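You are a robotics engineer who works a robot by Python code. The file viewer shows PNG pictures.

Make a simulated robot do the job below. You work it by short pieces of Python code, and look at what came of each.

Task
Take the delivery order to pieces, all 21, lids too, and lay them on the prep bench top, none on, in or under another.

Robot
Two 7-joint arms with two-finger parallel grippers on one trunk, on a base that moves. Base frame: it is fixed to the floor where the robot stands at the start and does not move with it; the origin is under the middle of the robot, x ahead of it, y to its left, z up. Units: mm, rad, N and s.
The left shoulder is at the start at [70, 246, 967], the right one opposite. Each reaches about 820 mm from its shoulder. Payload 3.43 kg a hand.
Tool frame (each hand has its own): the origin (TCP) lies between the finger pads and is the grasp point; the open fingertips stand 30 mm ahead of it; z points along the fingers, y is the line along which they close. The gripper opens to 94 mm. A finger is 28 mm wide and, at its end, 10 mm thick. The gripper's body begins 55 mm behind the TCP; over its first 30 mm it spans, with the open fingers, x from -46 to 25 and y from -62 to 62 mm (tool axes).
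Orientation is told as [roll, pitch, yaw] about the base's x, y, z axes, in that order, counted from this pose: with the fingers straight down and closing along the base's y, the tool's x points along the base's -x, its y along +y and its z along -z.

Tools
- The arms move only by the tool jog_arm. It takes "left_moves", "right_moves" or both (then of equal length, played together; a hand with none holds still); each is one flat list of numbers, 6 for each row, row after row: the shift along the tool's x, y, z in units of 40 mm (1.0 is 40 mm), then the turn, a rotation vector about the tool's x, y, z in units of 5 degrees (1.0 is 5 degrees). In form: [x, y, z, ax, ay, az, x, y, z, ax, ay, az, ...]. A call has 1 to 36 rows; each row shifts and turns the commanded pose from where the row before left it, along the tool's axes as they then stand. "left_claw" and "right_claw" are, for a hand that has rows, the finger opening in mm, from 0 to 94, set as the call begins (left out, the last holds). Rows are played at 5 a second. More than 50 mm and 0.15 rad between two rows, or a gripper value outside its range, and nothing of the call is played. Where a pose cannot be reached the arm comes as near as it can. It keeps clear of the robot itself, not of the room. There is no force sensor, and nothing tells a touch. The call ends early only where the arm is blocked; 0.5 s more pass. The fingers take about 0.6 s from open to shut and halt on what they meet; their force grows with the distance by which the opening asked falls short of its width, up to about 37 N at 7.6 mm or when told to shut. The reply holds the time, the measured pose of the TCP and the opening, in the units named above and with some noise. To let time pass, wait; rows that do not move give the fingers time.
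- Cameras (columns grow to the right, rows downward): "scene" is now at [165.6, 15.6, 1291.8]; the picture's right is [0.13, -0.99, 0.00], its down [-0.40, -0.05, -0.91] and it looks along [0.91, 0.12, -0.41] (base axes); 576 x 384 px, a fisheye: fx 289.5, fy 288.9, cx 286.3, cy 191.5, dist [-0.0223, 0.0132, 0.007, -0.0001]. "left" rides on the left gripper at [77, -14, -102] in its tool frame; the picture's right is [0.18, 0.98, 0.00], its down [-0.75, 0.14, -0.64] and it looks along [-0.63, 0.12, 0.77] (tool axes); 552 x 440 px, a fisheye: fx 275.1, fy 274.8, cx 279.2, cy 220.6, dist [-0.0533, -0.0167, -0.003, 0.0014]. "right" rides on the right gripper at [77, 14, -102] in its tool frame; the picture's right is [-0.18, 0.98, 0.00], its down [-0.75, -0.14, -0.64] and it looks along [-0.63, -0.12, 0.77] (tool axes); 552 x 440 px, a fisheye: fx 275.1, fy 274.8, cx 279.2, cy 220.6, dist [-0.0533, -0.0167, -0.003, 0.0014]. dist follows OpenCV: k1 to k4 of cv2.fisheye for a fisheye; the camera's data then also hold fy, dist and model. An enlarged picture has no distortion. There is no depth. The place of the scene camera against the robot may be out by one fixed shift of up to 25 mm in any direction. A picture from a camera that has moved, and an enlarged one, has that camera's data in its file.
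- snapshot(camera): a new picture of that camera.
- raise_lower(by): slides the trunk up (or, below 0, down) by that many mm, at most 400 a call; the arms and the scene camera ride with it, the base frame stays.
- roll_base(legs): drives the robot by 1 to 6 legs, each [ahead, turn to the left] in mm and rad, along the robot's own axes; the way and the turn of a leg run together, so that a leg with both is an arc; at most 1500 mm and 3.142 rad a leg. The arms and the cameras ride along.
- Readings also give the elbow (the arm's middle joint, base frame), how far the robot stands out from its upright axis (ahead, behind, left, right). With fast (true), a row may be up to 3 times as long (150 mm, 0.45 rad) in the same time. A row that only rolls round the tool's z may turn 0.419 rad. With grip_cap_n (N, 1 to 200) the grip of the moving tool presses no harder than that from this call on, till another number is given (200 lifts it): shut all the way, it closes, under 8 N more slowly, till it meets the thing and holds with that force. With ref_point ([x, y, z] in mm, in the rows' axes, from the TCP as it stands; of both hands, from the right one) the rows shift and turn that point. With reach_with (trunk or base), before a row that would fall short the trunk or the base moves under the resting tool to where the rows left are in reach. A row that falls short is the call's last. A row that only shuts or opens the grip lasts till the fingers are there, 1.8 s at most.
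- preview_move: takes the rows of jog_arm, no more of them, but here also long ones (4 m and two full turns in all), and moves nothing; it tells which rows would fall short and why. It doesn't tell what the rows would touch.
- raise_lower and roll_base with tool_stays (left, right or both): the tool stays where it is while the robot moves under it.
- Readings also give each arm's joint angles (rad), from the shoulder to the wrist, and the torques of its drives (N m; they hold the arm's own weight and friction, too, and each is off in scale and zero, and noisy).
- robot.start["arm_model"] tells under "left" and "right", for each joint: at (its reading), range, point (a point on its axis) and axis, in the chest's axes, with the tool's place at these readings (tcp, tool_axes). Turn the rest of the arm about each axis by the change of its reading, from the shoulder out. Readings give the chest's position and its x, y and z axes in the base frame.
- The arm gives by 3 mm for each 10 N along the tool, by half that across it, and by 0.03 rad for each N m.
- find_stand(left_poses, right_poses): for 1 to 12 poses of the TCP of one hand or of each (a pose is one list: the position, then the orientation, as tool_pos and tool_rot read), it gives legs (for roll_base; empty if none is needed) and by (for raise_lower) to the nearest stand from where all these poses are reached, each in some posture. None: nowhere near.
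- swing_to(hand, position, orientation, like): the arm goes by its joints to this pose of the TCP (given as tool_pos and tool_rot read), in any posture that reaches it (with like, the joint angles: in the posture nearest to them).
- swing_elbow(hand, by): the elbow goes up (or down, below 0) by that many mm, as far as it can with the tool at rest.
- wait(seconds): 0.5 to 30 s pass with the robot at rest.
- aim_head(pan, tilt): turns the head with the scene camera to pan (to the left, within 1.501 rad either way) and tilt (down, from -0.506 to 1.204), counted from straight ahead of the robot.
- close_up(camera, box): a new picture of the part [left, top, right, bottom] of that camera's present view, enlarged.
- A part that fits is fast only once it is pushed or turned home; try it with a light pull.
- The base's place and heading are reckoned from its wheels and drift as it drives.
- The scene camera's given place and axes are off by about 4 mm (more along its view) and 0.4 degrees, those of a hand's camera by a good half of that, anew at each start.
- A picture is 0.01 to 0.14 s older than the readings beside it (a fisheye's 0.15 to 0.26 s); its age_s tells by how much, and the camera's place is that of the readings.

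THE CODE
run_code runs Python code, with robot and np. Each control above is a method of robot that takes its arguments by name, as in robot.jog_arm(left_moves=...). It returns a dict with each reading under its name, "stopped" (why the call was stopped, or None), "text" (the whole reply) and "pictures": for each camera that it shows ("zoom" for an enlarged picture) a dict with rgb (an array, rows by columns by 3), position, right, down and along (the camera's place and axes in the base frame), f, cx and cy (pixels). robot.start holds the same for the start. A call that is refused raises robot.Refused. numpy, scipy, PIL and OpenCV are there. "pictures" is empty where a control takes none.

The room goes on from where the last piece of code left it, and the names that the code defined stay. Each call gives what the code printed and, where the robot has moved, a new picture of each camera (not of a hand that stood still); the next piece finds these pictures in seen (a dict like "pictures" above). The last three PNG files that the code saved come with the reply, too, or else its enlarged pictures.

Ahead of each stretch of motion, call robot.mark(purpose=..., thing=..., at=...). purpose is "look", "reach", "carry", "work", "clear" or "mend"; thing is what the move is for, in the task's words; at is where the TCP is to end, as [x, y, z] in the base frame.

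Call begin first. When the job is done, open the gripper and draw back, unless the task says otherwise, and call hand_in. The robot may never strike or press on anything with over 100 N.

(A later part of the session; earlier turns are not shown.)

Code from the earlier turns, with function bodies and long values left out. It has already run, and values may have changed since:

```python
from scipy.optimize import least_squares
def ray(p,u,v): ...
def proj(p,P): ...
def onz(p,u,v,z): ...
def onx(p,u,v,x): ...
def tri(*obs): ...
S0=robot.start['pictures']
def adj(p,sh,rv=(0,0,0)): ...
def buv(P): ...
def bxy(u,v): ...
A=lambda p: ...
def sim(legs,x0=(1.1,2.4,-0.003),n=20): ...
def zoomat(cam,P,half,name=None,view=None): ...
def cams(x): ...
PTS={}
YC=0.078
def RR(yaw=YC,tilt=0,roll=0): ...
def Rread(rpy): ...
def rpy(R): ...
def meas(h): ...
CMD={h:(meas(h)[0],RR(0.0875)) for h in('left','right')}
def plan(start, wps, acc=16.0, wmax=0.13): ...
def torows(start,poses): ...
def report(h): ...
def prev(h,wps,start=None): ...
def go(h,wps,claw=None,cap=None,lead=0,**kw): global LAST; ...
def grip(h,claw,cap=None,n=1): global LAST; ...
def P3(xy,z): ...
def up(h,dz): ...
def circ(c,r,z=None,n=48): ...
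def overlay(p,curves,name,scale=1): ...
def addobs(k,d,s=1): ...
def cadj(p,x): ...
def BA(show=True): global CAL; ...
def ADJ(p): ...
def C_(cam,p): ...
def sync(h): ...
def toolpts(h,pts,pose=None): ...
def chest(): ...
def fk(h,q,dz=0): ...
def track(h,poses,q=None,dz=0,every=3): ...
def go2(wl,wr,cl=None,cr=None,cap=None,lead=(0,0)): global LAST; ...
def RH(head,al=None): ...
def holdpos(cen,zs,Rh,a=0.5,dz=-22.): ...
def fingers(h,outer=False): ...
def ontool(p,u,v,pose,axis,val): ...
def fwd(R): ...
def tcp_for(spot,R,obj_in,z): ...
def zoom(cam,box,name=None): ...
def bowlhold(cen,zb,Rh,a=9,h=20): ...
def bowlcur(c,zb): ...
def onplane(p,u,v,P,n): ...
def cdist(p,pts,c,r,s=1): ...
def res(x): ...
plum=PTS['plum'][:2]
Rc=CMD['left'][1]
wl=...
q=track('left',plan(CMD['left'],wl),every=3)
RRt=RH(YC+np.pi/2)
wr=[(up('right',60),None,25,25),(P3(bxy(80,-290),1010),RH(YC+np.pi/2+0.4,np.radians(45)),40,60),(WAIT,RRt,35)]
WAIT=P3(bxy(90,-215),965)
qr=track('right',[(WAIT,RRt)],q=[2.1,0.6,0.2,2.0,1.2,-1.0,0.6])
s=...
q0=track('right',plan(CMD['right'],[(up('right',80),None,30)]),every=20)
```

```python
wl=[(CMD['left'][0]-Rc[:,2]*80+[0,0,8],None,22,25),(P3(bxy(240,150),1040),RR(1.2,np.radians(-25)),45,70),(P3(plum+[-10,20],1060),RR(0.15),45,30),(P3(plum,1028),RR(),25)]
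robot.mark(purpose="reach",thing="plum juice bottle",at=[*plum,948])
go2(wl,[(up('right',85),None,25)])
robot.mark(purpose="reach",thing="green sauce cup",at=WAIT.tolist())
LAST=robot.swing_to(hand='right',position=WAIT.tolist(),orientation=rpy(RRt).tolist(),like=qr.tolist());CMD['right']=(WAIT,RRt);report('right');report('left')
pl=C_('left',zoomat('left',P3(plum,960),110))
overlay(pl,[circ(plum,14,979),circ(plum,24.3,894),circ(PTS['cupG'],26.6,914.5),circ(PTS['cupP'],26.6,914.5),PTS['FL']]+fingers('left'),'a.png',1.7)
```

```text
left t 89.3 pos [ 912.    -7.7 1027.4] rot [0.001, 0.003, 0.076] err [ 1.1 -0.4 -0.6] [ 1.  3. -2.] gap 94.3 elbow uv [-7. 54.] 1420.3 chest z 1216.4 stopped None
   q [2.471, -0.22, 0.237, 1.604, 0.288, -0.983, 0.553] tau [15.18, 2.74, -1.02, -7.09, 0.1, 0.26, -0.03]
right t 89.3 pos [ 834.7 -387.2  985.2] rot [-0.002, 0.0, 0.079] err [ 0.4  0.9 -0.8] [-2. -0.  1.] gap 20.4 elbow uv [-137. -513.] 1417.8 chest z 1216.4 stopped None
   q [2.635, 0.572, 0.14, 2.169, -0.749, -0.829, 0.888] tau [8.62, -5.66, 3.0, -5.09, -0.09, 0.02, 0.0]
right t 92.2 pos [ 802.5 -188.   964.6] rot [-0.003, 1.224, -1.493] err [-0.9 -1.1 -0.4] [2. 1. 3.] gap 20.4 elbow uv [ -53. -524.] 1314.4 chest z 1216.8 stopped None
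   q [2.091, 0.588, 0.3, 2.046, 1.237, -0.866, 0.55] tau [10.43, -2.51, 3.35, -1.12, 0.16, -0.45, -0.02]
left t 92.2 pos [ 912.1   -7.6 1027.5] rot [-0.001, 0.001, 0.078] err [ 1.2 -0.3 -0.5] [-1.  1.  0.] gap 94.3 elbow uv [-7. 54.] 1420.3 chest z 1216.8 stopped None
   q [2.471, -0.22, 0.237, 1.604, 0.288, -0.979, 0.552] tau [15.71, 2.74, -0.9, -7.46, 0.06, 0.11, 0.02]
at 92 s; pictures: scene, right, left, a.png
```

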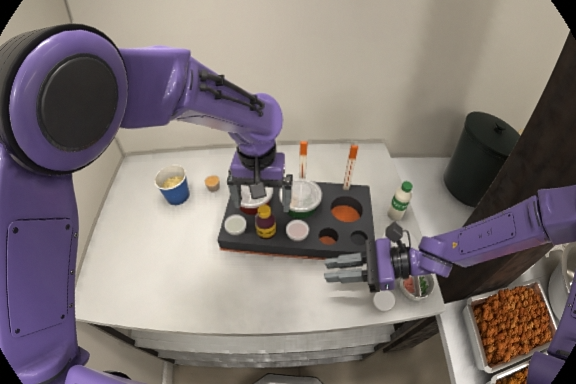

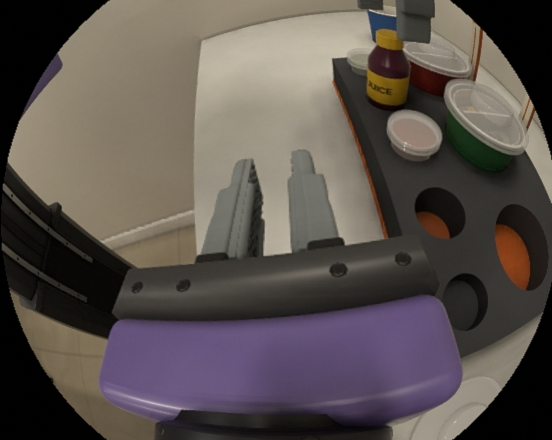

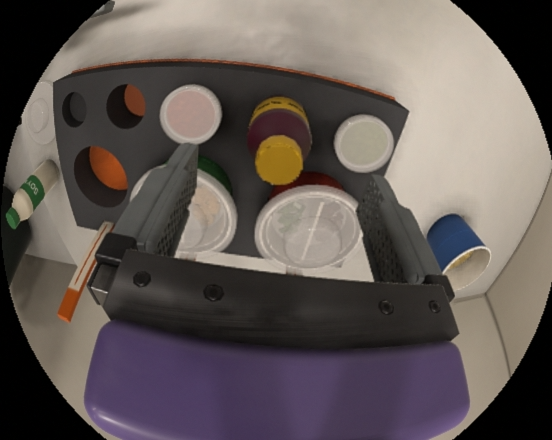

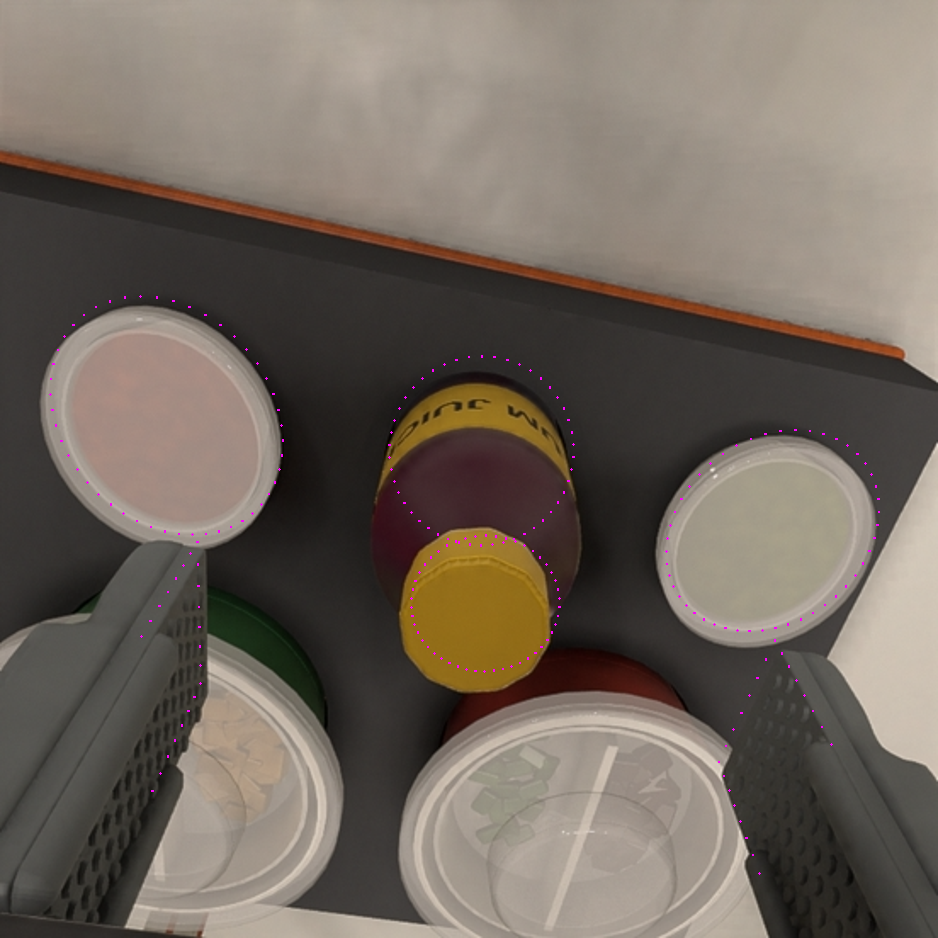

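```python
c=np.array([913.,-8.])
go('left',[(P3(c,1005),None,12,10),(P3(c,948),None,22)],claw=62)
grip('left',0,cap=20)
assert 43<LAST['left_finger_gap']<48
spot=bxy(340,350)
robot.mark(purpose="carry",thing="plum juice bottle",at=[*spot,942])
w=[(up('left',50),None,16,5),(up('left',100),None,30,35),(P3([890,200],1045),None,45,90),(P3(spot,1020),None,40,35),(P3(spot,954),None,25,4),(P3(spot,942.5),None,5)]
_=track('left',plan(CMD['left'],w),every=5)
go('left',w)
b0=zoom('left',[230,95,330,195],'a.png')
```

```text
left t 93.8 pos [912.8  -7.5 948.1] rot [0.0, -0.002, 0.078] err [-0.2  0.5  0.1] [ 0. -2. -0.] gap 61.9 elbow uv [27. 44.] 1379.7 chest z 1216.6 stopped None
   q [2.279, -0.232, 0.222, 1.569, 0.171, -0.799, 0.545] tau [17.1, 1.34, -0.82, -5.59, 0.05, 0.24, -0.04]
left t 95.0 pos [912.8  -7.7 948.1] rot [-0.002, -0.002, 0.078] err [-0.2  0.3  0.1] [-2. -2. -0.] gap 45.7 elbow uv [27. 47.] 1377.6 chest z 1216.6 stopped None
   q [2.281, -0.23, 0.223, 1.569, 0.171, -0.798, 0.543] tau [16.16, 3.14, -1.65, -5.16, -0.21, 0.01, -0.11]
0  2.31 -0.22  0.23  1.58  0.18 -0.82  0.55 err 0.000 elbow [24. 46.] 1384.0 wrist [237. -65.] 1149.0
5  2.52 -0.09  0.21  1.67  0.20 -1.00  0.52 err 0.000 elbow [-8. 89.] 1435.0 wrist [243. -16.] 1237.0
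10  2.51  0.26 -0.06  1.64  0.04 -1.01  0.20 err 0.000 elbow [  5. 197.] 1425.0 wrist [278. 182.] 1230.0
15  2.17  0.56 -0.08  1.06  0.07 -1.23 -0.05 err 0.000 elbow [ 47. 270.] 1330.0 wrist [340. 349.] 1186.0
19  2.03  0.57 -0.04  1.01  0.06 -1.13 -0.09 err 0.000 elbow [ 59. 270.] 1298.0 wrist [340. 350.] 1133.0
left t 99.5 pos [920.2 420.1 941.4] rot [-0.002, 0.0, 0.078] err [-0.2  0.3 -1.1] [-2. -0. -0.] gap 45.7 elbow uv [ 59. 268.] 1298.6 chest z 1216.4 stopped None
   q [2.032, 0.557, -0.054, 1.011, 0.08, -1.129, -0.103] tau [18.97, -5.29, 1.0, -7.5, 0.09, 0.15, -0.01]
at 100 s; pictures: scene, left, a.png
```

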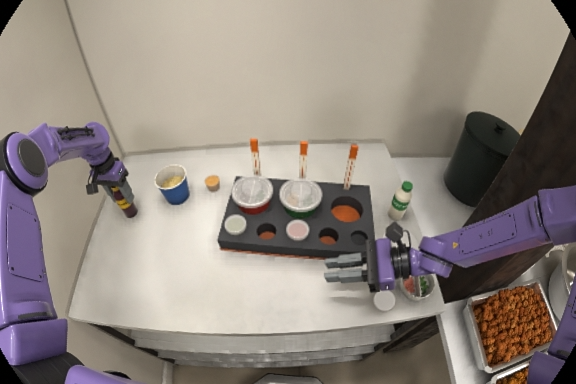

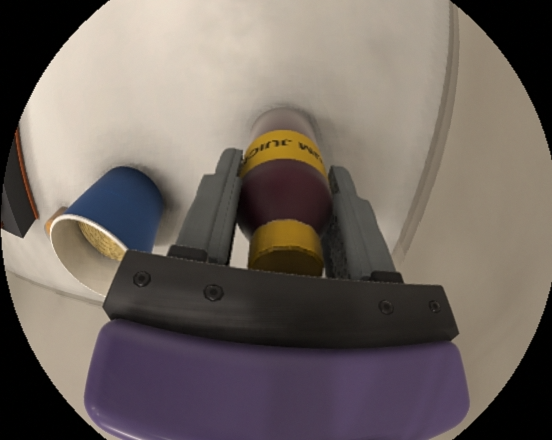

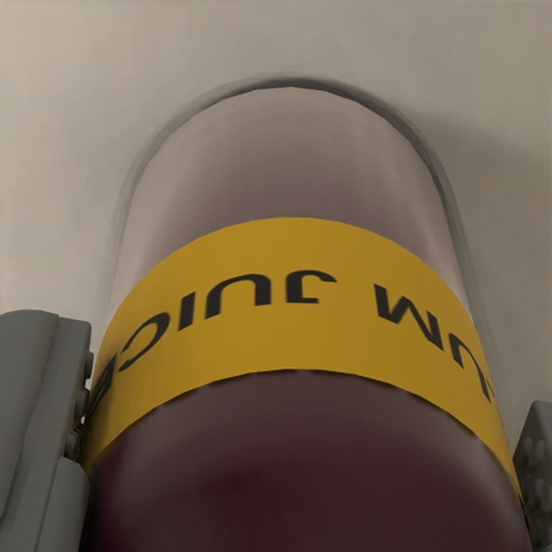

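```python
robot.mark(purpose="clear",thing="plum juice bottle",at=up('left',90).tolist())
grip('left',70)
b1=zoom('left',[230,95,330,195],'a.png')
cG=PTS['cupG'][:2]+[2,0]
robot.mark(purpose="reach",thing="green sauce cup with its lid",at=[*cG,937])
go('left',[(up('left',100),None,35,25),(P3(cG+[0,40],1020),None,45,50),(P3(cG,968),None,30)])
pl=C_('left',zoomat('left',PTS['cupG'],85))
overlay(pl,[circ(cG,26.6,914.5),circ(cG,26.6,907)]+fingers('left'),'b.png',1.6)
```

```text
left t 100.1 pos [920.8 420.4 942.3] rot [-0.002, 0.0, 0.078] err [ 0.4  0.6 -0.2] [-2. -0. -0.] gap 69.8 elbow uv [ 59. 268.] 1298.6 chest z 1216.4 stopped None
   q [2.03, 0.557, -0.054, 1.009, 0.08, -1.133, -0.103] tau [18.05, -5.85, 1.02, -6.74, 0.08, 0.17, 0.02]
left t 104.2 pos [907.2  69.2 968.2] rot [-0.002, 0.0, 0.078] err [0.2 1.2 0.2] [-2. -0. -0.] gap 69.8 elbow uv [27. 89.] 1397.7 chest z 1216.9 stopped None
   q [2.351, -0.07, 0.148, 1.667, 0.115, -0.792, 0.421] tau [17.31, 0.34, -0.53, -6.0, 0.12, 0.14, -0.02]
at 104 s; pictures: scene, left, a.png, b.png
```

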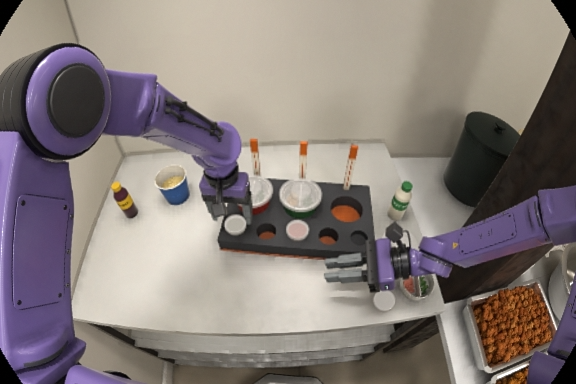

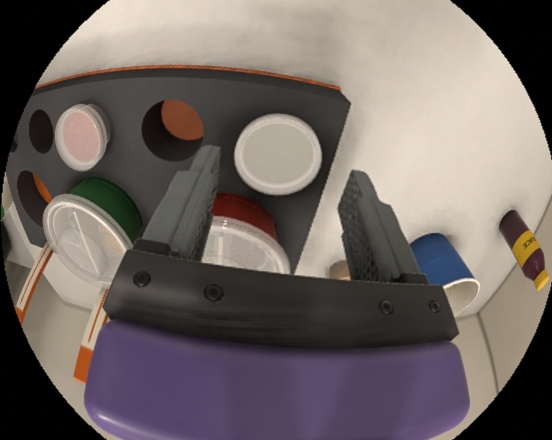

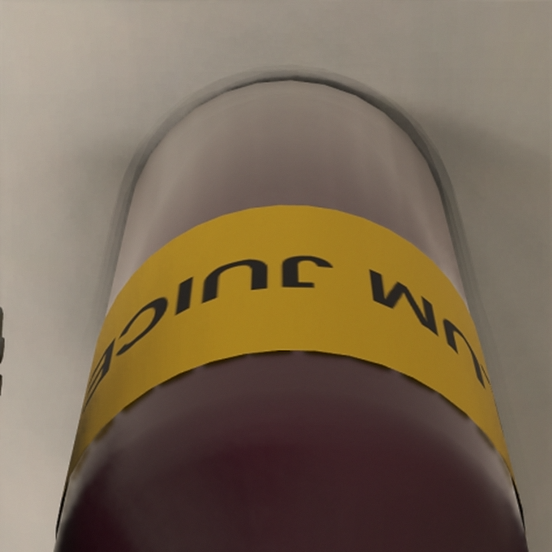

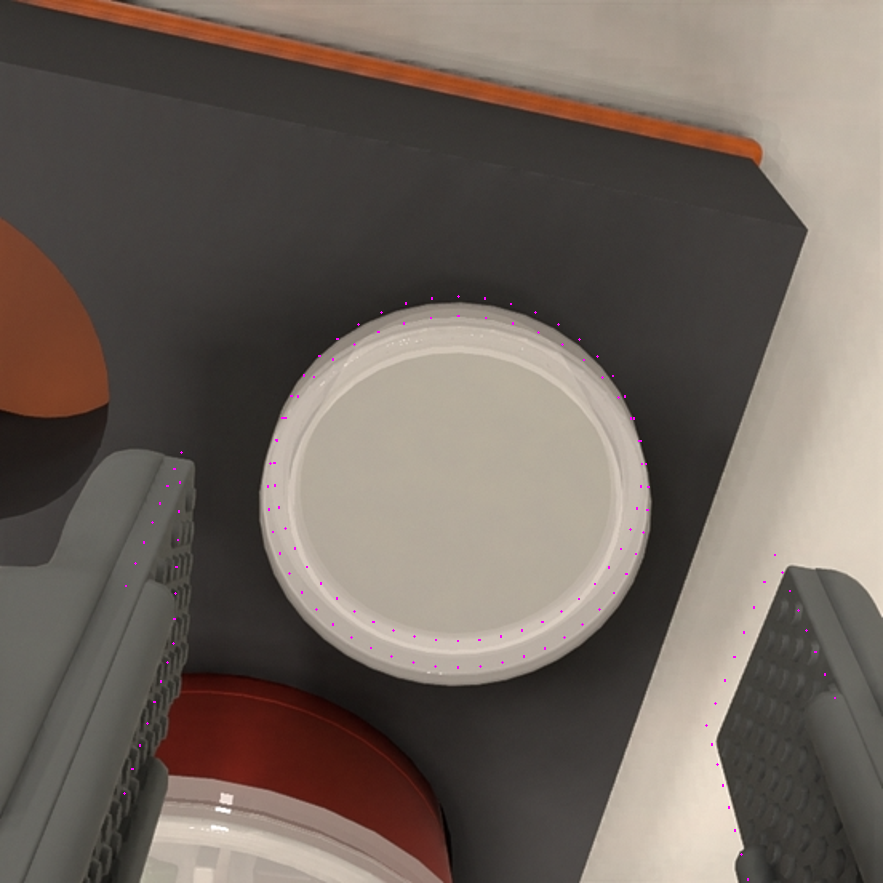

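```python
c=cG+[0.7,-1.5]
go('left',[(P3(c,950),None,15,5),(P3(c,937.5),None,10)])
grip('left',0,cap=25)
assert 50<LAST['left_finger_gap']<55
S_=P3(bxy(95,95),937)
HP=holdpos(S_,S_[2]-29.5,RRt,a=1.5,dz=-21.5)
robot.mark(purpose="carry",thing="green sauce cup with its lid",at=S_.tolist())
wl=[(up('left',22),None,12,4),(up('left',48),None,20,20),(S_+[15,0,35],None,35,30),(S_,None,20)]
wr=[(HP-RRt[:,2]*110,None,35,30),(HP-RRt[:,2]*45,None,25)]
_=track('left',plan(CMD['left'],wl),every=5);_=track('right',plan(CMD['right'],wr),every=5)
go2(wl,wr,cr=66,lead=(0,3))
def cupcheck(lift,hold):
    p_=meas(lift)[0]
    cur=[circ(p_,26.8,p_[2]-22.3),circ(p_,26.8,p_[2]-29.5),circ(p_,19,p_[2]-57.5)]+fingers(hold)+fingers(lift,True)+fingers(lift)
    ph=C_(hold,zoom(hold,[180,70,380,270]));pt=C_(lift,zoom(lift,[130,70,350,290] if lift=='left' else [200,70,420,290]))
    overlay(ph,cur,'a.png',1.7);overlay(pt,cur,'b.png',1.7);return ph,pt
ph,pt=cupcheck('left','right')
```

```text
left t 105.5 pos [908.9  68.  938. ] rot [-0.002, 0.0, 0.078] err [1.2 1.5 0.5] [-2. -0. -0.] gap 69.8 elbow uv [42. 85.] 1380.7 chest z 1216.9 stopped None
   q [2.272, -0.086, 0.14, 1.639, 0.099, -0.733, 0.407] tau [16.67, -0.37, -0.44, -5.68, 0.09, 0.24, -0.03]
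left t 106.5 pos [908.3  66.9 938. ] rot [-0.001, -0.004, 0.075] err [0.6 0.4 0.5] [-1. -4. -3.] gap 52.3 elbow uv [42. 85.] 1380.7 chest z 1215.9 stopped None
   q [2.272, -0.084, 0.141, 1.641, 0.099, -0.731, 0.405] tau [16.43, 0.69, -1.33, -5.12, -0.27, 0.05, -0.09]
0  2.30 -0.08  0.14  1.65  0.11 -0.75  0.41 err 0.000 elbow [37. 87.] 1386.0 wrist [248.   9.] 1137.0
5  2.57 -0.01  0.11  2.06  0.05 -0.60  0.34 err 0.000 elbow [-14. 116.] 1444.0 wrist [168.  57.] 1168.0
9  2.57  0.01  0.04  2.33 -0.06 -0.29  0.23 err 0.001 elbow [-12. 124.] 1444.0 wrist [95. 95.] 1127.0
0  2.08  0.58  0.33  2.05  1.26 -0.83  0.52 err 0.001 elbow [ -53. -521.] 1311.0 wrist [  63. -382.] 1028.0
5  1.74  0.38  0.73  1.99  1.63 -0.49  0.03 err 0.000 elbow [   1. -467.] 1240.0 wrist [  52. -235.] 1003.0
9  1.56  0.16  0.86  1.77  1.83 -0.42 -0.17 err 0.001 elbow [  24. -403.] 1194.0 wrist [  58. -150.] 977.0
left t 109.6 pos [738.5 119.2 936.8] rot [0.001, -0.002, 0.075] err [-0.3  2.8 -0.2] [ 1. -2. -3.] gap 52.3 elbow uv [-11. 127.] 1444.8 chest z 1216.9 stopped None
   q [2.569, 0.014, 0.038, 2.325, -0.065, -0.281, 0.215] tau [11.25, -0.67, -0.54, -3.76, 0.12, 0.23, -0.01]
right t 109.6 pos [743.8  47.6 912.2] rot [-0.004, 1.222, -1.496] err [-0.4 -0.   0.5] [0. 1. 1.] gap 66.0 elbow uv [  26. -399.] 1199.0 chest z 1216.9 stopped None
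   q [1.576, 0.14, 0.841, 1.77, 1.845, -0.442, -0.15] tau [10.48, -1.06, 5.44, 0.29, -0.15, -0.5, -0.01]
at 110 s; pictures: scene, right, left, a.png, b.png
```

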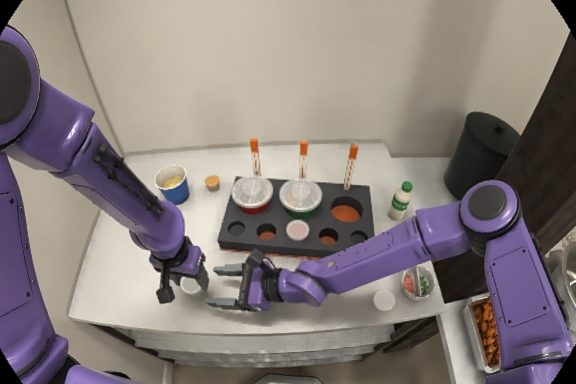

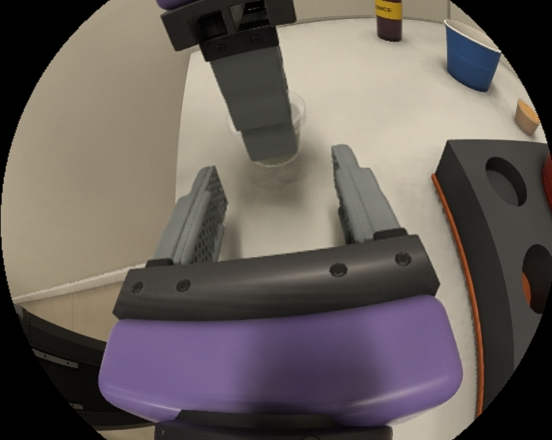

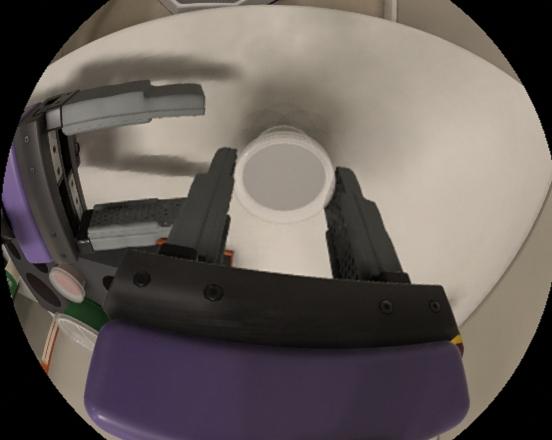

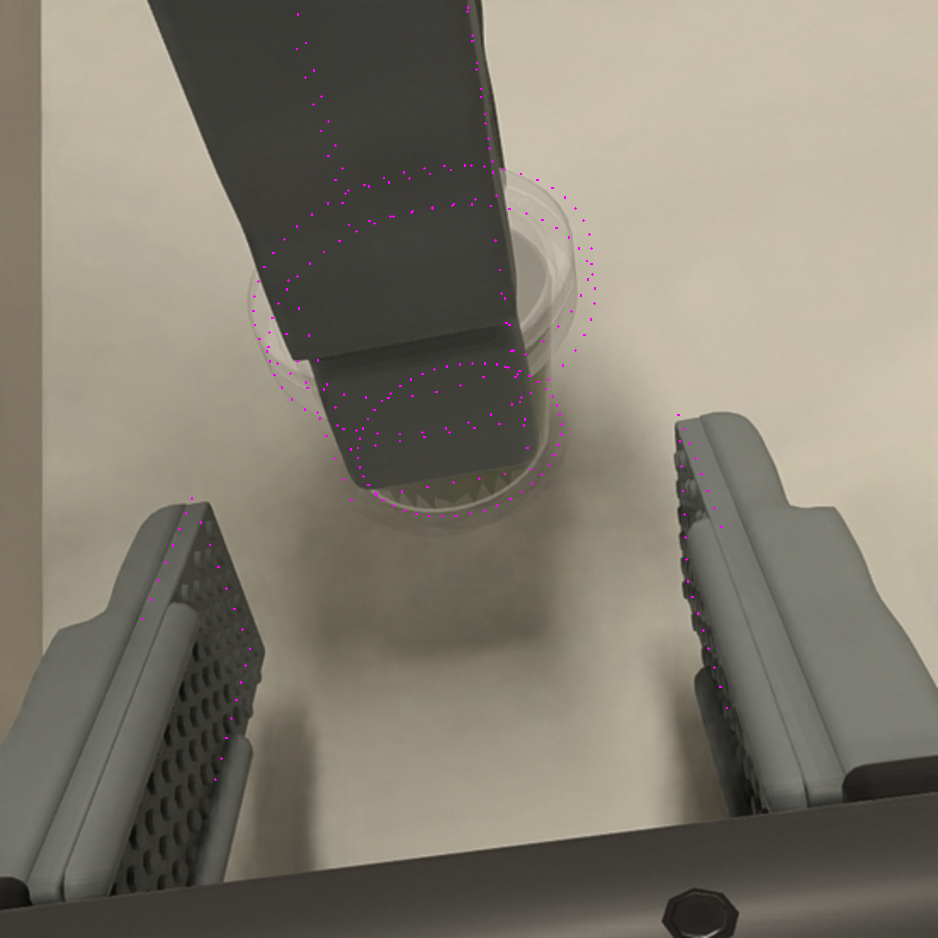

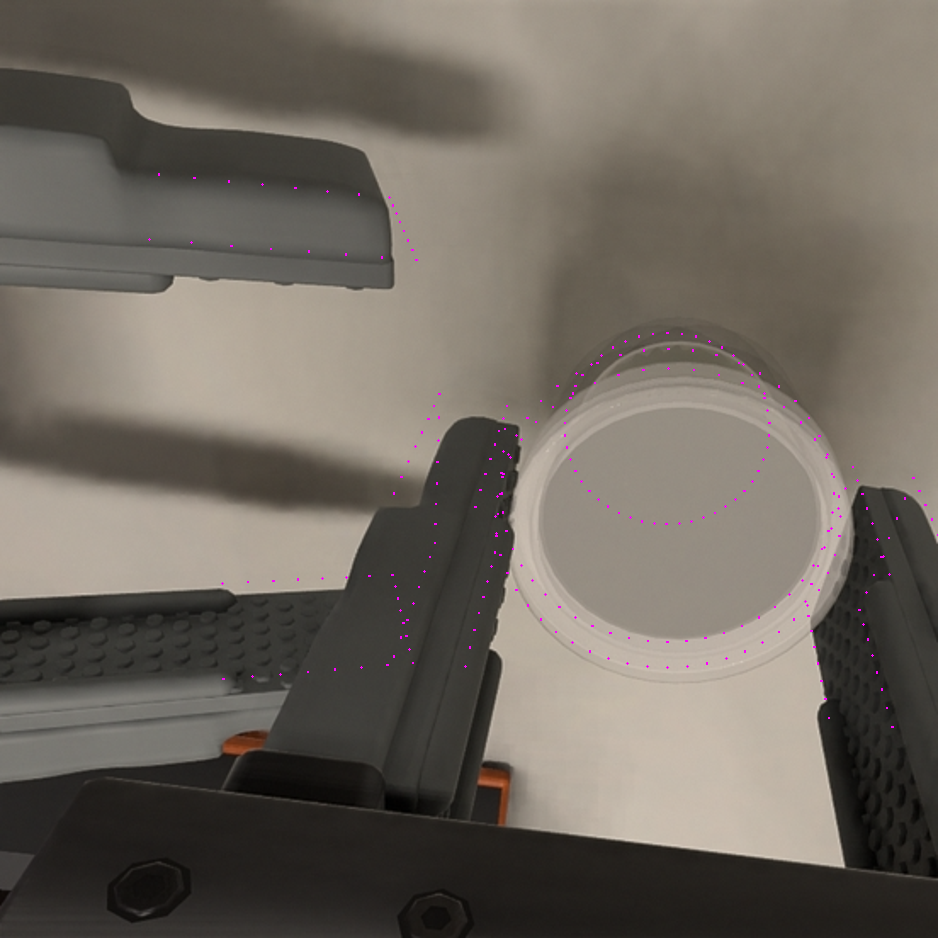

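```python
CT={}
for h in('left','right'):
    p=S0[h];P=np.array(robot.start[h+'_tool_pos']);R=Rread(robot.start[h+'_tool_rot']);M=np.stack([p['right'],p['down'],p['along']],1)
    CT[h]=(R.T@(p['position']-P),R.T@M);print(CT[h][0],CT[h][1].T.round(3).tolist())
def tcp_of(h,praw):
    M=np.stack([praw['right'],praw['down'],praw['along']],1);R=M@CT[h][1].T;return praw['position']-R@CT[h][0],R
rawh=zoom('right',[180,70,380,270]);rawt=zoom('left',[130,70,350,290])
print(tcp_of('right',rawh)[0],meas('right')[0],tcp_of('left',rawt)[0],meas('left')[0])
def fing(pose,gap,outer=False,w=12.3):
    g=gap/2+(10.5 if outer else 0.8)
    return [np.array(toolpts(None,[(x,s*g,30) for x in np.linspace(-w,w,8)]+[(x,s*g,z) for x in(-w,w) for z in np.linspace(30,0,8)],pose)) for s in(1,-1)]
def both(lift,hold,rawt,rawh,d=np.zeros(3),dz=0,kind='cup'):
    PL=tcp_of(lift,rawt);PH=tcp_of(hold,rawh);p_=PL[0];PH2=(PH[0]+d,PH[1])
    cur=[circ(p_,26.8,p_[2]-22.3+dz),circ(p_,26.8,p_[2]-29.5+dz),circ(p_,19,p_[2]-57.5+dz)] if kind=='cup' else bowlcur(p_,p_[2]-118+dz)
    cur+=fing(PH2,LAST[hold+'_finger_gap'])+fing(PL,LAST[lift+'_finger_gap'],True)+fing(PL,LAST[lift+'_finger_gap'])
    overlay(adj(C_(hold,rawh),d),cur,'a.png',1.7);overlay(C_(lift,rawt),cur,'b.png',1.7)
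both('left','right',rawt,rawh)
```

```text
[  76.8  -12.8 -102. ] [[0.184, 0.983, -0.0], [-0.754, 0.141, -0.641], [-0.63, 0.118, 0.767]]
[  76.1   14.3 -103. ] [[-0.183, 0.983, 0.001], [-0.753, -0.139, -0.643], [-0.632, -0.119, 0.766]]
[743.3  48.6 910.6] [743.8  47.6 912.2] [740.  119.4 937.1] [738.5 119.2 936.8]
at 110 s; pictures: a.png, b.png
```

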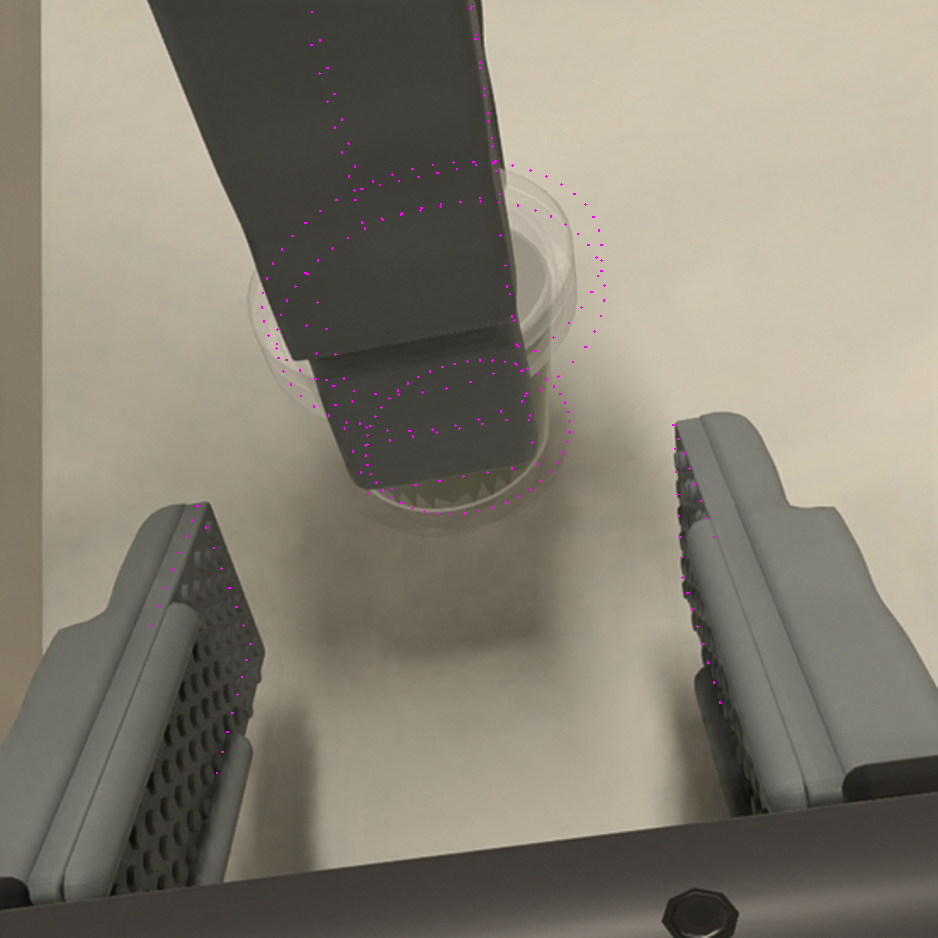

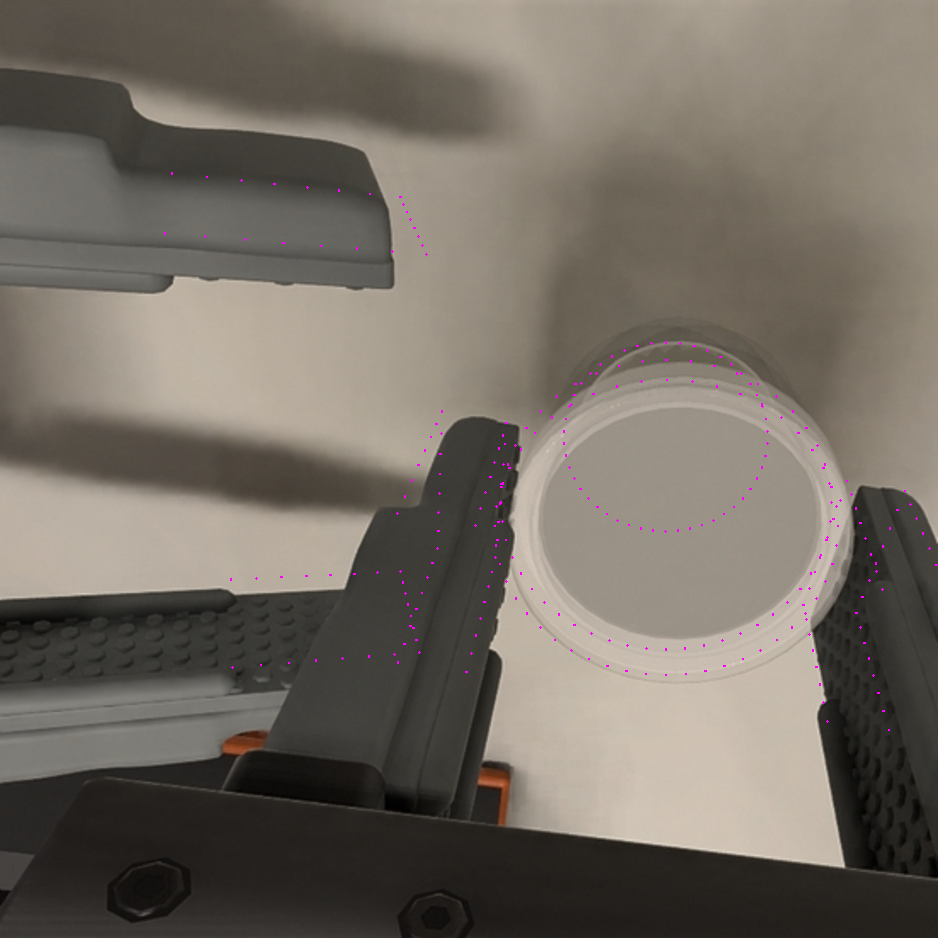

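```python
CT['left']=(np.array([77,-14,-102.]),CT['left'][1]);CT['right']=(np.array([77,14,-102.]),CT['right'][1])
def pj(p,P,s=1.7): return (proj(p,P)+.5)*s-.5
def selfcal(h,raw,obs):
    PO=tcp_of(h,raw);g=LAST[h+'_finger_gap']/2+0.5
    pts=toolpts(None,[(12.3,-g,30),(12.3,g,30)],PO)
    def r(x):
        c=CAL[h].copy();c[:2]+=x;return (pj(cadj(raw,c),pts)-obs).ravel()
    f=least_squares(r,[0,0]);print(h,f.x,f.fun);return f.x
CAL['left'][:2]+=selfcal('left',rawt,np.array([(518,426),(862,487)]))
CAL['right'][:2]+=selfcal('right',rawh,np.array([(207,502),(677,422)]))
def relfit(lift,hold,rawt,rawh,U,tips):
    PL=tcp_of(lift,rawt);PH=tcp_of(hold,rawh);gh=LAST[hold+'_finger_gap']/2+.5;gl=LAST[lift+'_finger_gap']/2+9.5
    def r(d):
        c=toolpts(None,[(12.3,s*gh,30) for s in(1,-1)],(PH[0]+d,PH[1]));u=min(c,key=lambda q:q[0])
        o=list((pj(C_(lift,rawt),u)[0]-U))
        s=-1 if lift=='left' else 1
        t=pj(adj(C_(hold,rawh),d),toolpts(None,[(12,s*gl,30),(-12,s*gl,30)],PL))
        o+=list((t.mean(0)-np.mean(tips,0)));return o
    f=least_squares(r,np.zeros(3));print('holder is off by',f.x,f.fun);return f.x
d=relfit('left','right',rawt,rawh,(394,289),[(360,490),(536,461)])
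both('left','right',rawt,rawh,d)
```

```text
left [-0.9 -0.3] [ 4.2  1.8 -4.4 -1.9]
right [-0.4  1.7] [-1.4  0.2  1.4 -0.2]
holder is off by [ 2.4 -2.3  6.4] [-0.1 -0.4 -0.5  0.3]
at 110 s; pictures: a.png, b.png
```

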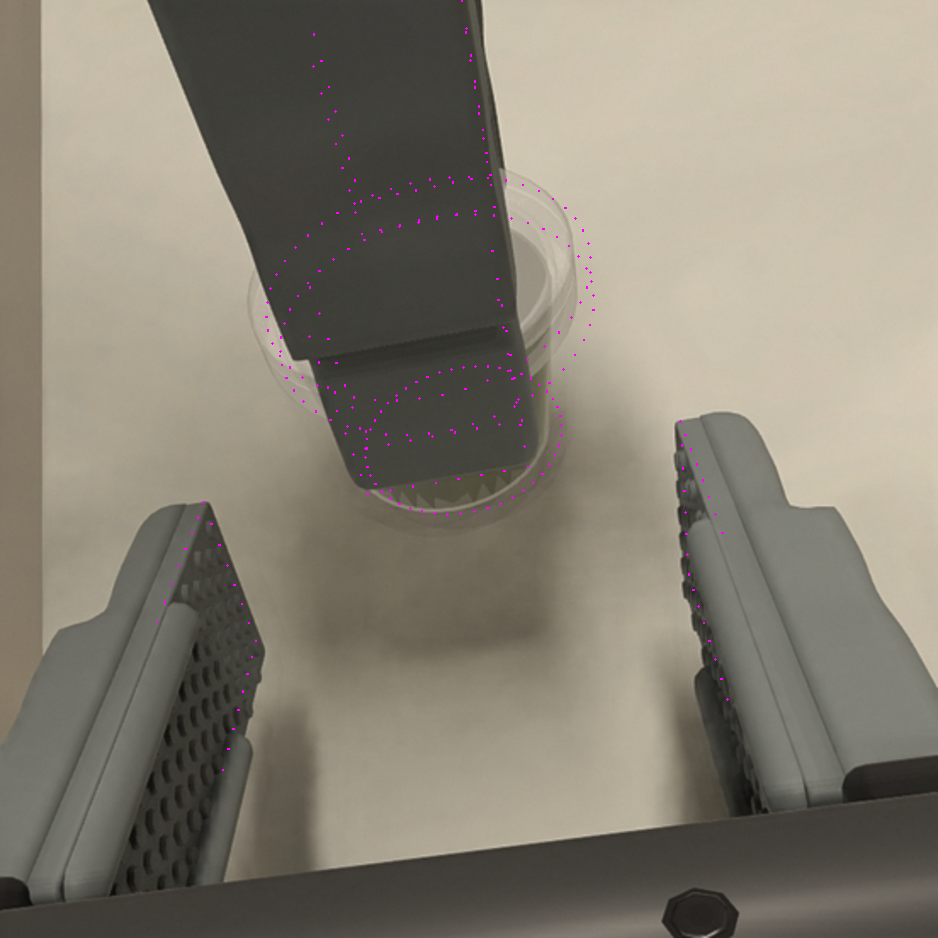

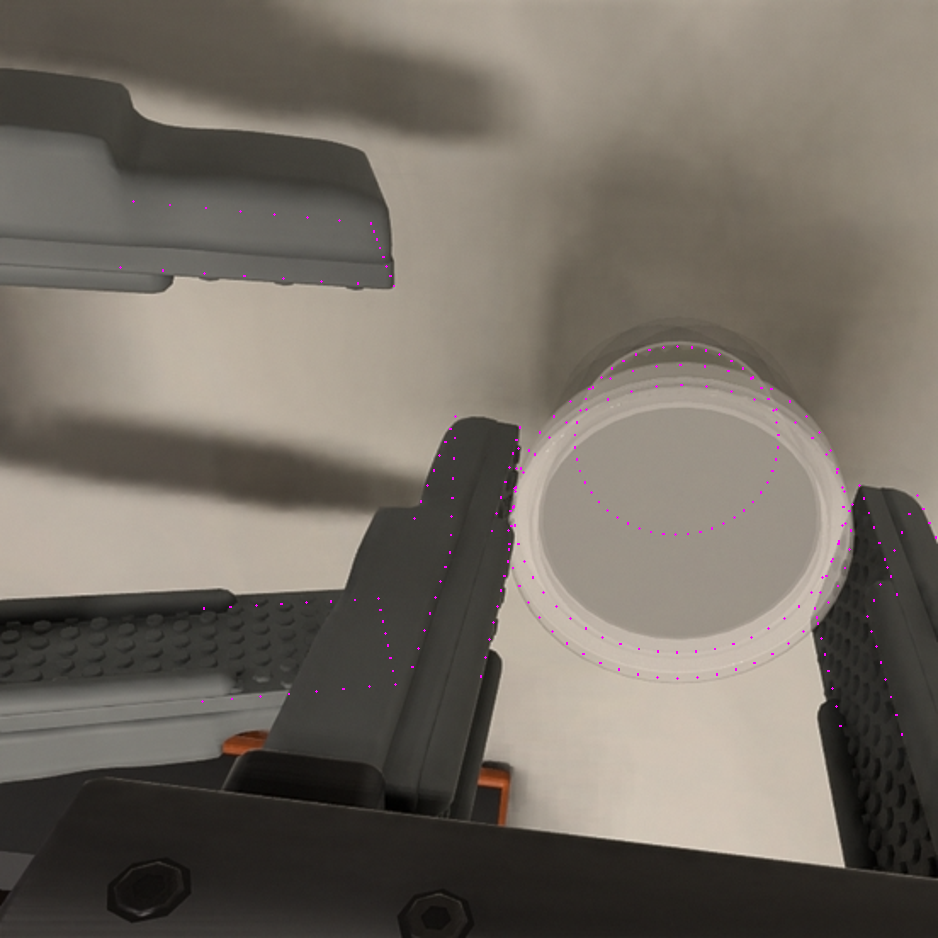

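```python
d=np.array([3.7,-1.5,5.])
PL=tcp_of('left',rawt);PH=tcp_of('right',rawh)
dl=holdpos(PL[0],PL[0][2]-29.5,RRt,a=1.5,dz=-21.5)-(PH[0]+d);print(dl,PL[0],PH[0])
T=CMD['right'][0]+dl;print(T,HP)
robot.mark(purpose="reach",thing="green sauce cup",at=T.tolist())
go('right',[(T,None,14)])
rawh=zoom('right',[180,70,380,270]);rawt=zoom('left',[170,70,390,290])
both('left','right',rawt,rawh,d)
ps=ADJ(zoomat('scene',S_+[0,-10,-40],22,'c.png'))
```

```text
[ -5.2  48.1 -18.8] [740.1 120.5 937.1] [743.7  47.4 910.1]
[738.9  95.7 892.9] [740.9  89.8 896.3]
right t 111.0 pos [738.9  95.3 893. ] rot [-0.004, 1.222, -1.496] err [-0.  -0.4  0.1] [0. 1. 1.] gap 66.0 elbow uv [  27. -356.] 1171.7 chest z 1216.9 stopped None
   q [1.487, -0.002, 0.876, 1.599, 1.868, -0.412, -0.161] tau [10.43, -2.15, 5.56, -0.19, -0.15, -0.47, -0.02]
at 111 s; pictures: scene, right, a.png, b.png, c.png
```

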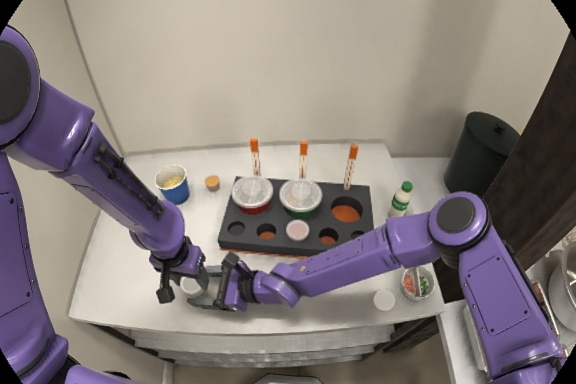

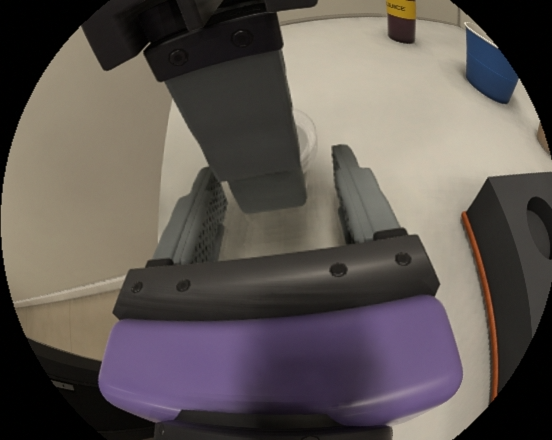

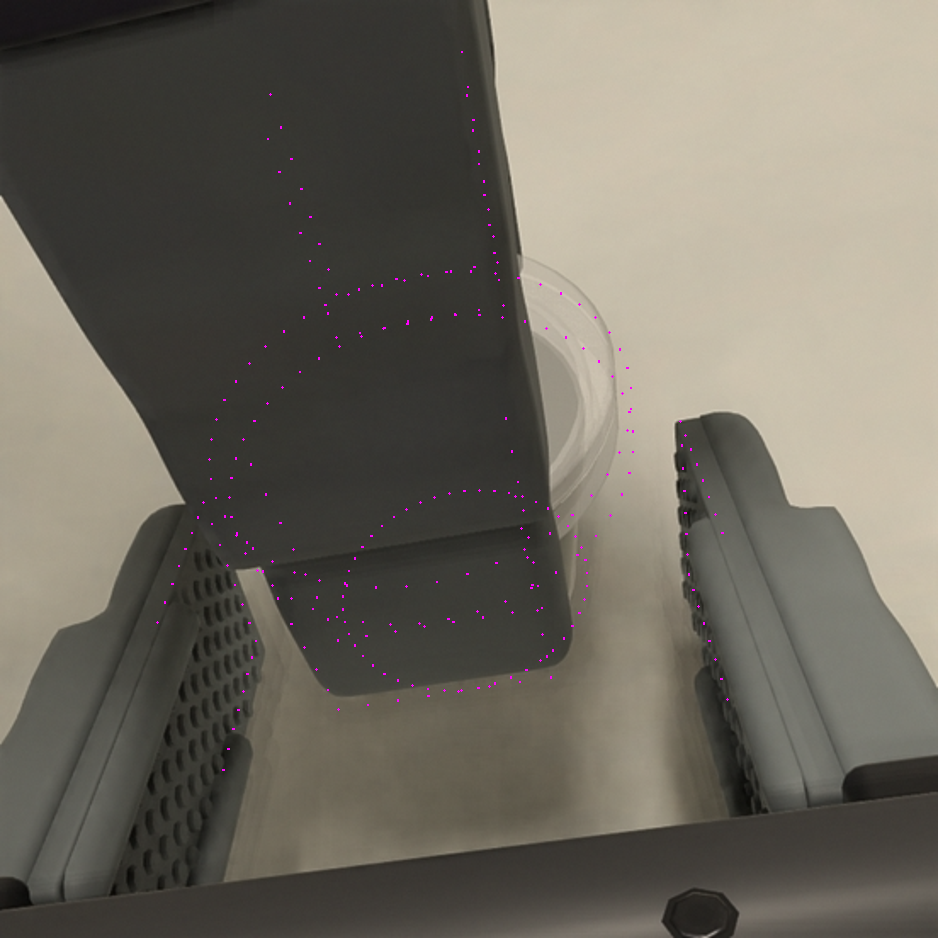

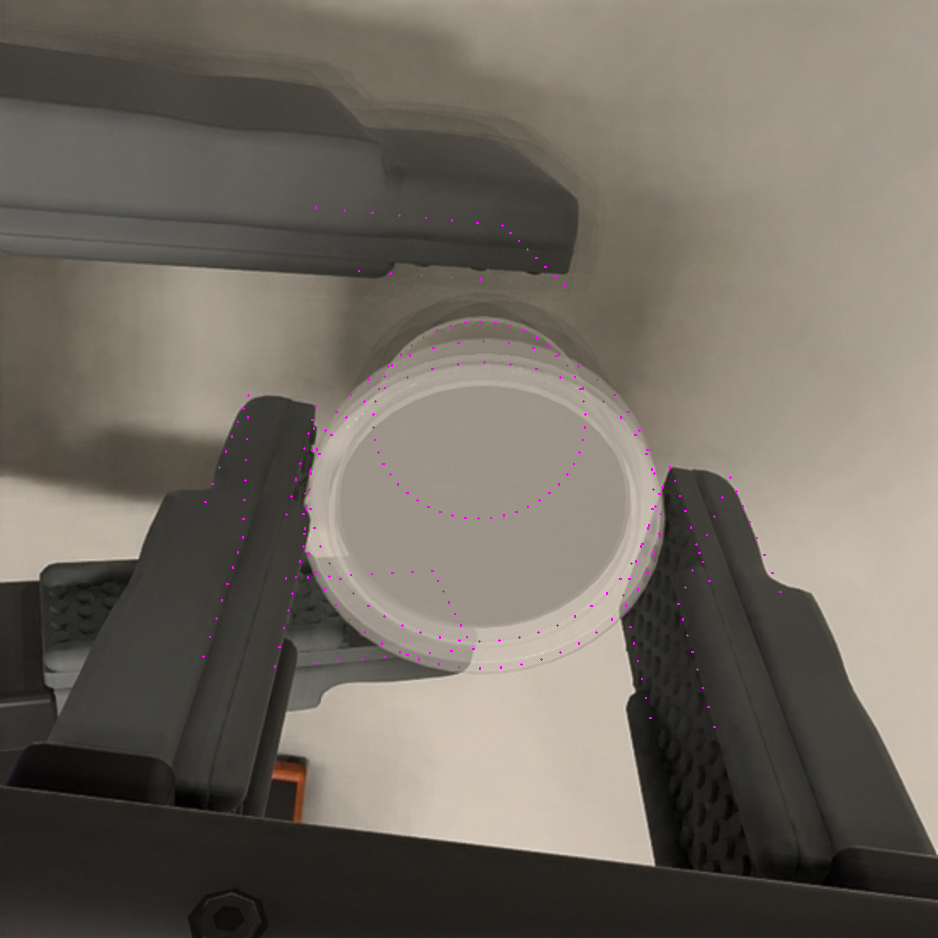

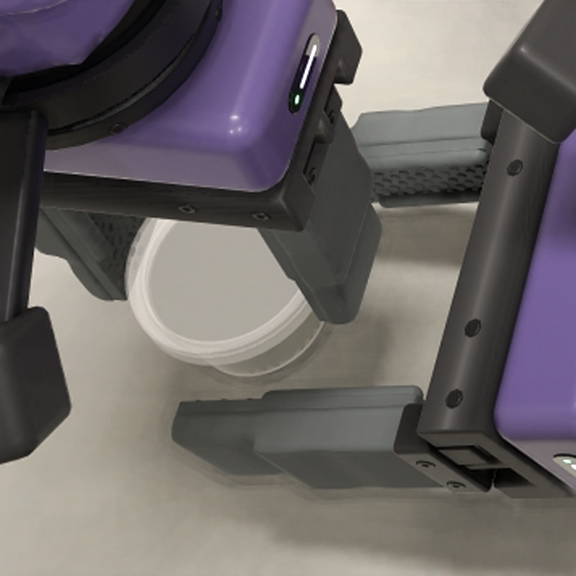

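```python
d2=relfit('left','right',rawt,rawh,(569,273),[(325,698),(573,660)])
up_=float(np.clip(5-d2[2],0,2.));print(up_)
go('right',[(up('right',up_),None,3)],claw=0,cap=28,lead=0)
grip('right',0)
assert 37<LAST['right_finger_gap']<46
robot.mark(purpose="work",thing="lid of the green sauce cup",at=up('left',24).tolist())
go('left',[(up('left',24),None,3.5)])
report('right')
ph=zoom('right',[180,70,380,270],'a.png');pt=zoom('left',[170,70,390,290],'b.png')
```

```text
holder is off by [ 2.5 -0.9  2.4] [ 0.9  1.6  0.9 -1.2]
2.0
right t 112.3 pos [738.7  96.3 894.9] rot [-0.008, 1.222, -1.498] err [-0.2  0.6  0. ] [0. 3. 2.] gap 40.9 elbow uv [  27. -358.] 1174.8 chest z 1216.9 stopped None
   q [1.491, 0.0, 0.878, 1.604, 1.866, -0.408, -0.159] tau [10.89, -1.09, 5.43, -1.6, -0.11, -0.6, 0.02]
right t 112.5 pos [738.7  96.3 894.9] rot [-0.004, 1.225, -1.497] err [-0.2  0.6  0. ] [ 3.  2. -0.] gap 40.9 elbow uv [  27. -358.] 1174.8 chest z 1216.9 stopped None
   q [1.491, 0.0, 0.878, 1.604, 1.864, -0.408, -0.159] tau [11.18, -0.63, 5.54, -1.3, -0.06, -0.56, 0.0]
left t 114.3 pos [739.6 116.5 960.2] rot [0.001, -0.002, 0.075] err [ 0.8  0.1 -0.8] [ 1. -2. -3.] gap 52.3 elbow uv [-31. 130.] 1461.5 chest z 1216.9 stopped None
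   q [2.658, 0.023, 0.045, 2.346, -0.04, -0.363, 0.234] tau [11.48, -0.13, -0.3, -3.61, 0.22, 0.11, 0.0]
right t 114.3 pos [739.1  96.4 895.2] rot [-0.004, 1.223, -1.497] err [0.2 0.7 0.3] [ 1.  1. -0.] gap 40.9 elbow uv [  27. -358.] 1174.8 chest z 1216.9 stopped None
   q [1.491, 0.0, 0.878, 1.602, 1.864, -0.408, -0.157] tau [10.88, -1.38, 5.62, 0.2, -0.11, -0.57, -0.04]
at 114 s; pictures: scene, right, left, a.png, b.png
```

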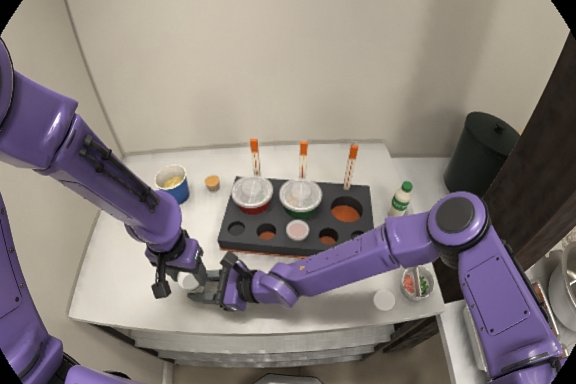

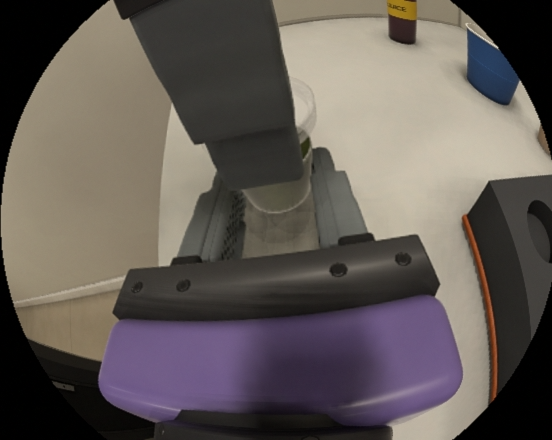

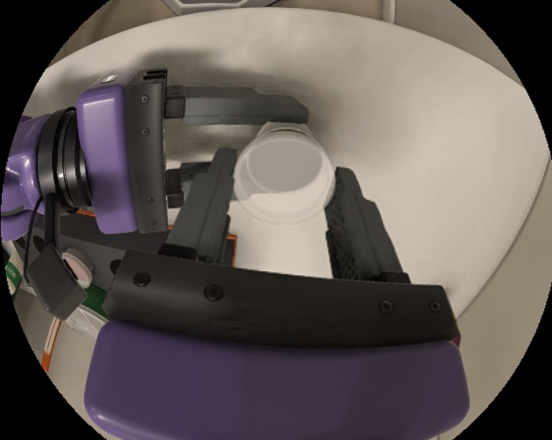

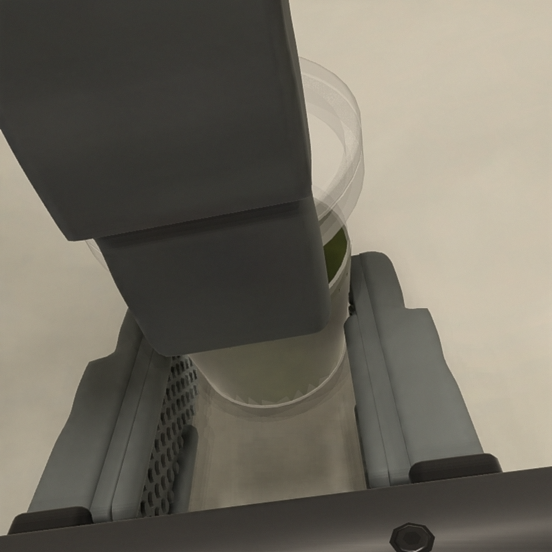

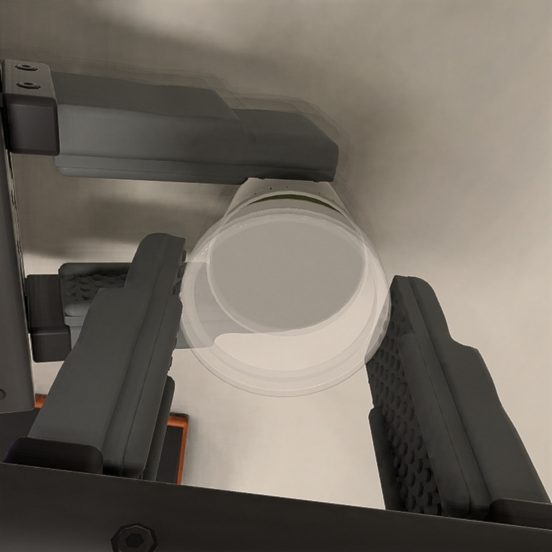

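```python
sL=bxy(72,262)
robot.mark(purpose="carry",thing="green sauce cup and its lid",at=[*sL,878.5])
wl=[(P3(sL+[8,-30],958),None,32,50),(P3(sL,890),None,25,3),(P3(sL,878.5),None,5)]
wr=[(up('right',-15),None,6,2),(P3(CMD['right'][0],873),None,3)]
_=track('left',plan(CMD['left'],wl),every=3)
go2(wl,wr,lead=(0,2))
ph=zoom('right',[180,70,380,270],'a.png');pt=zoom('left',[200,90,370,260],'b.png')
```

```text
0  2.66  0.04  0.02  2.36 -0.05 -0.36  0.21 err 0.000 elbow [-33. 137.] 1460.0 wrist [ 93. 107.] 1151.0
3  2.72  0.22 -0.27  2.40 -0.20 -0.33  0.02 err 0.000 elbow [-42. 197.] 1461.0 wrist [ 79. 196.] 1148.0
6  2.54  0.38 -0.41  2.30 -0.34 -0.18 -0.14 err 0.000 elbow [ -6. 242.] 1420.0 wrist [ 72. 256.] 1093.0
9  2.44  0.42 -0.39  2.25 -0.36 -0.12 -0.16 err 0.000 elbow [ 11. 248.] 1398.0 wrist [ 72. 262.] 1069.0
left t 116.7 pos [679.2 277.7 880.3] rot [0.001, -0.002, 0.075] err [0.2 3.7 1.8] [ 1. -2. -3.] gap 52.3 elbow uv [  9. 251.] 1401.2 chest z 1216.1 stopped None
   q [2.452, 0.421, -0.403, 2.253, -0.356, -0.122, -0.169] tau [9.09, -5.33, -0.58, -1.61, 0.06, 0.1, 0.05]
right t 116.7 pos [739.   95.1 873.1] rot [-0.004, 1.223, -1.495] err [ 0.1 -0.6  0.1] [1. 1. 2.] gap 40.9 elbow uv [  25. -349.] 1159.7 chest z 1216.1 stopped None
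   q [1.45, -0.028, 0.843, 1.545, 1.822, -0.445, -0.106] tau [10.81, -2.71, 5.22, -0.3, -0.26, -0.52, 0.05]
at 117 s; pictures: scene, right, left, a.png, b.png
```

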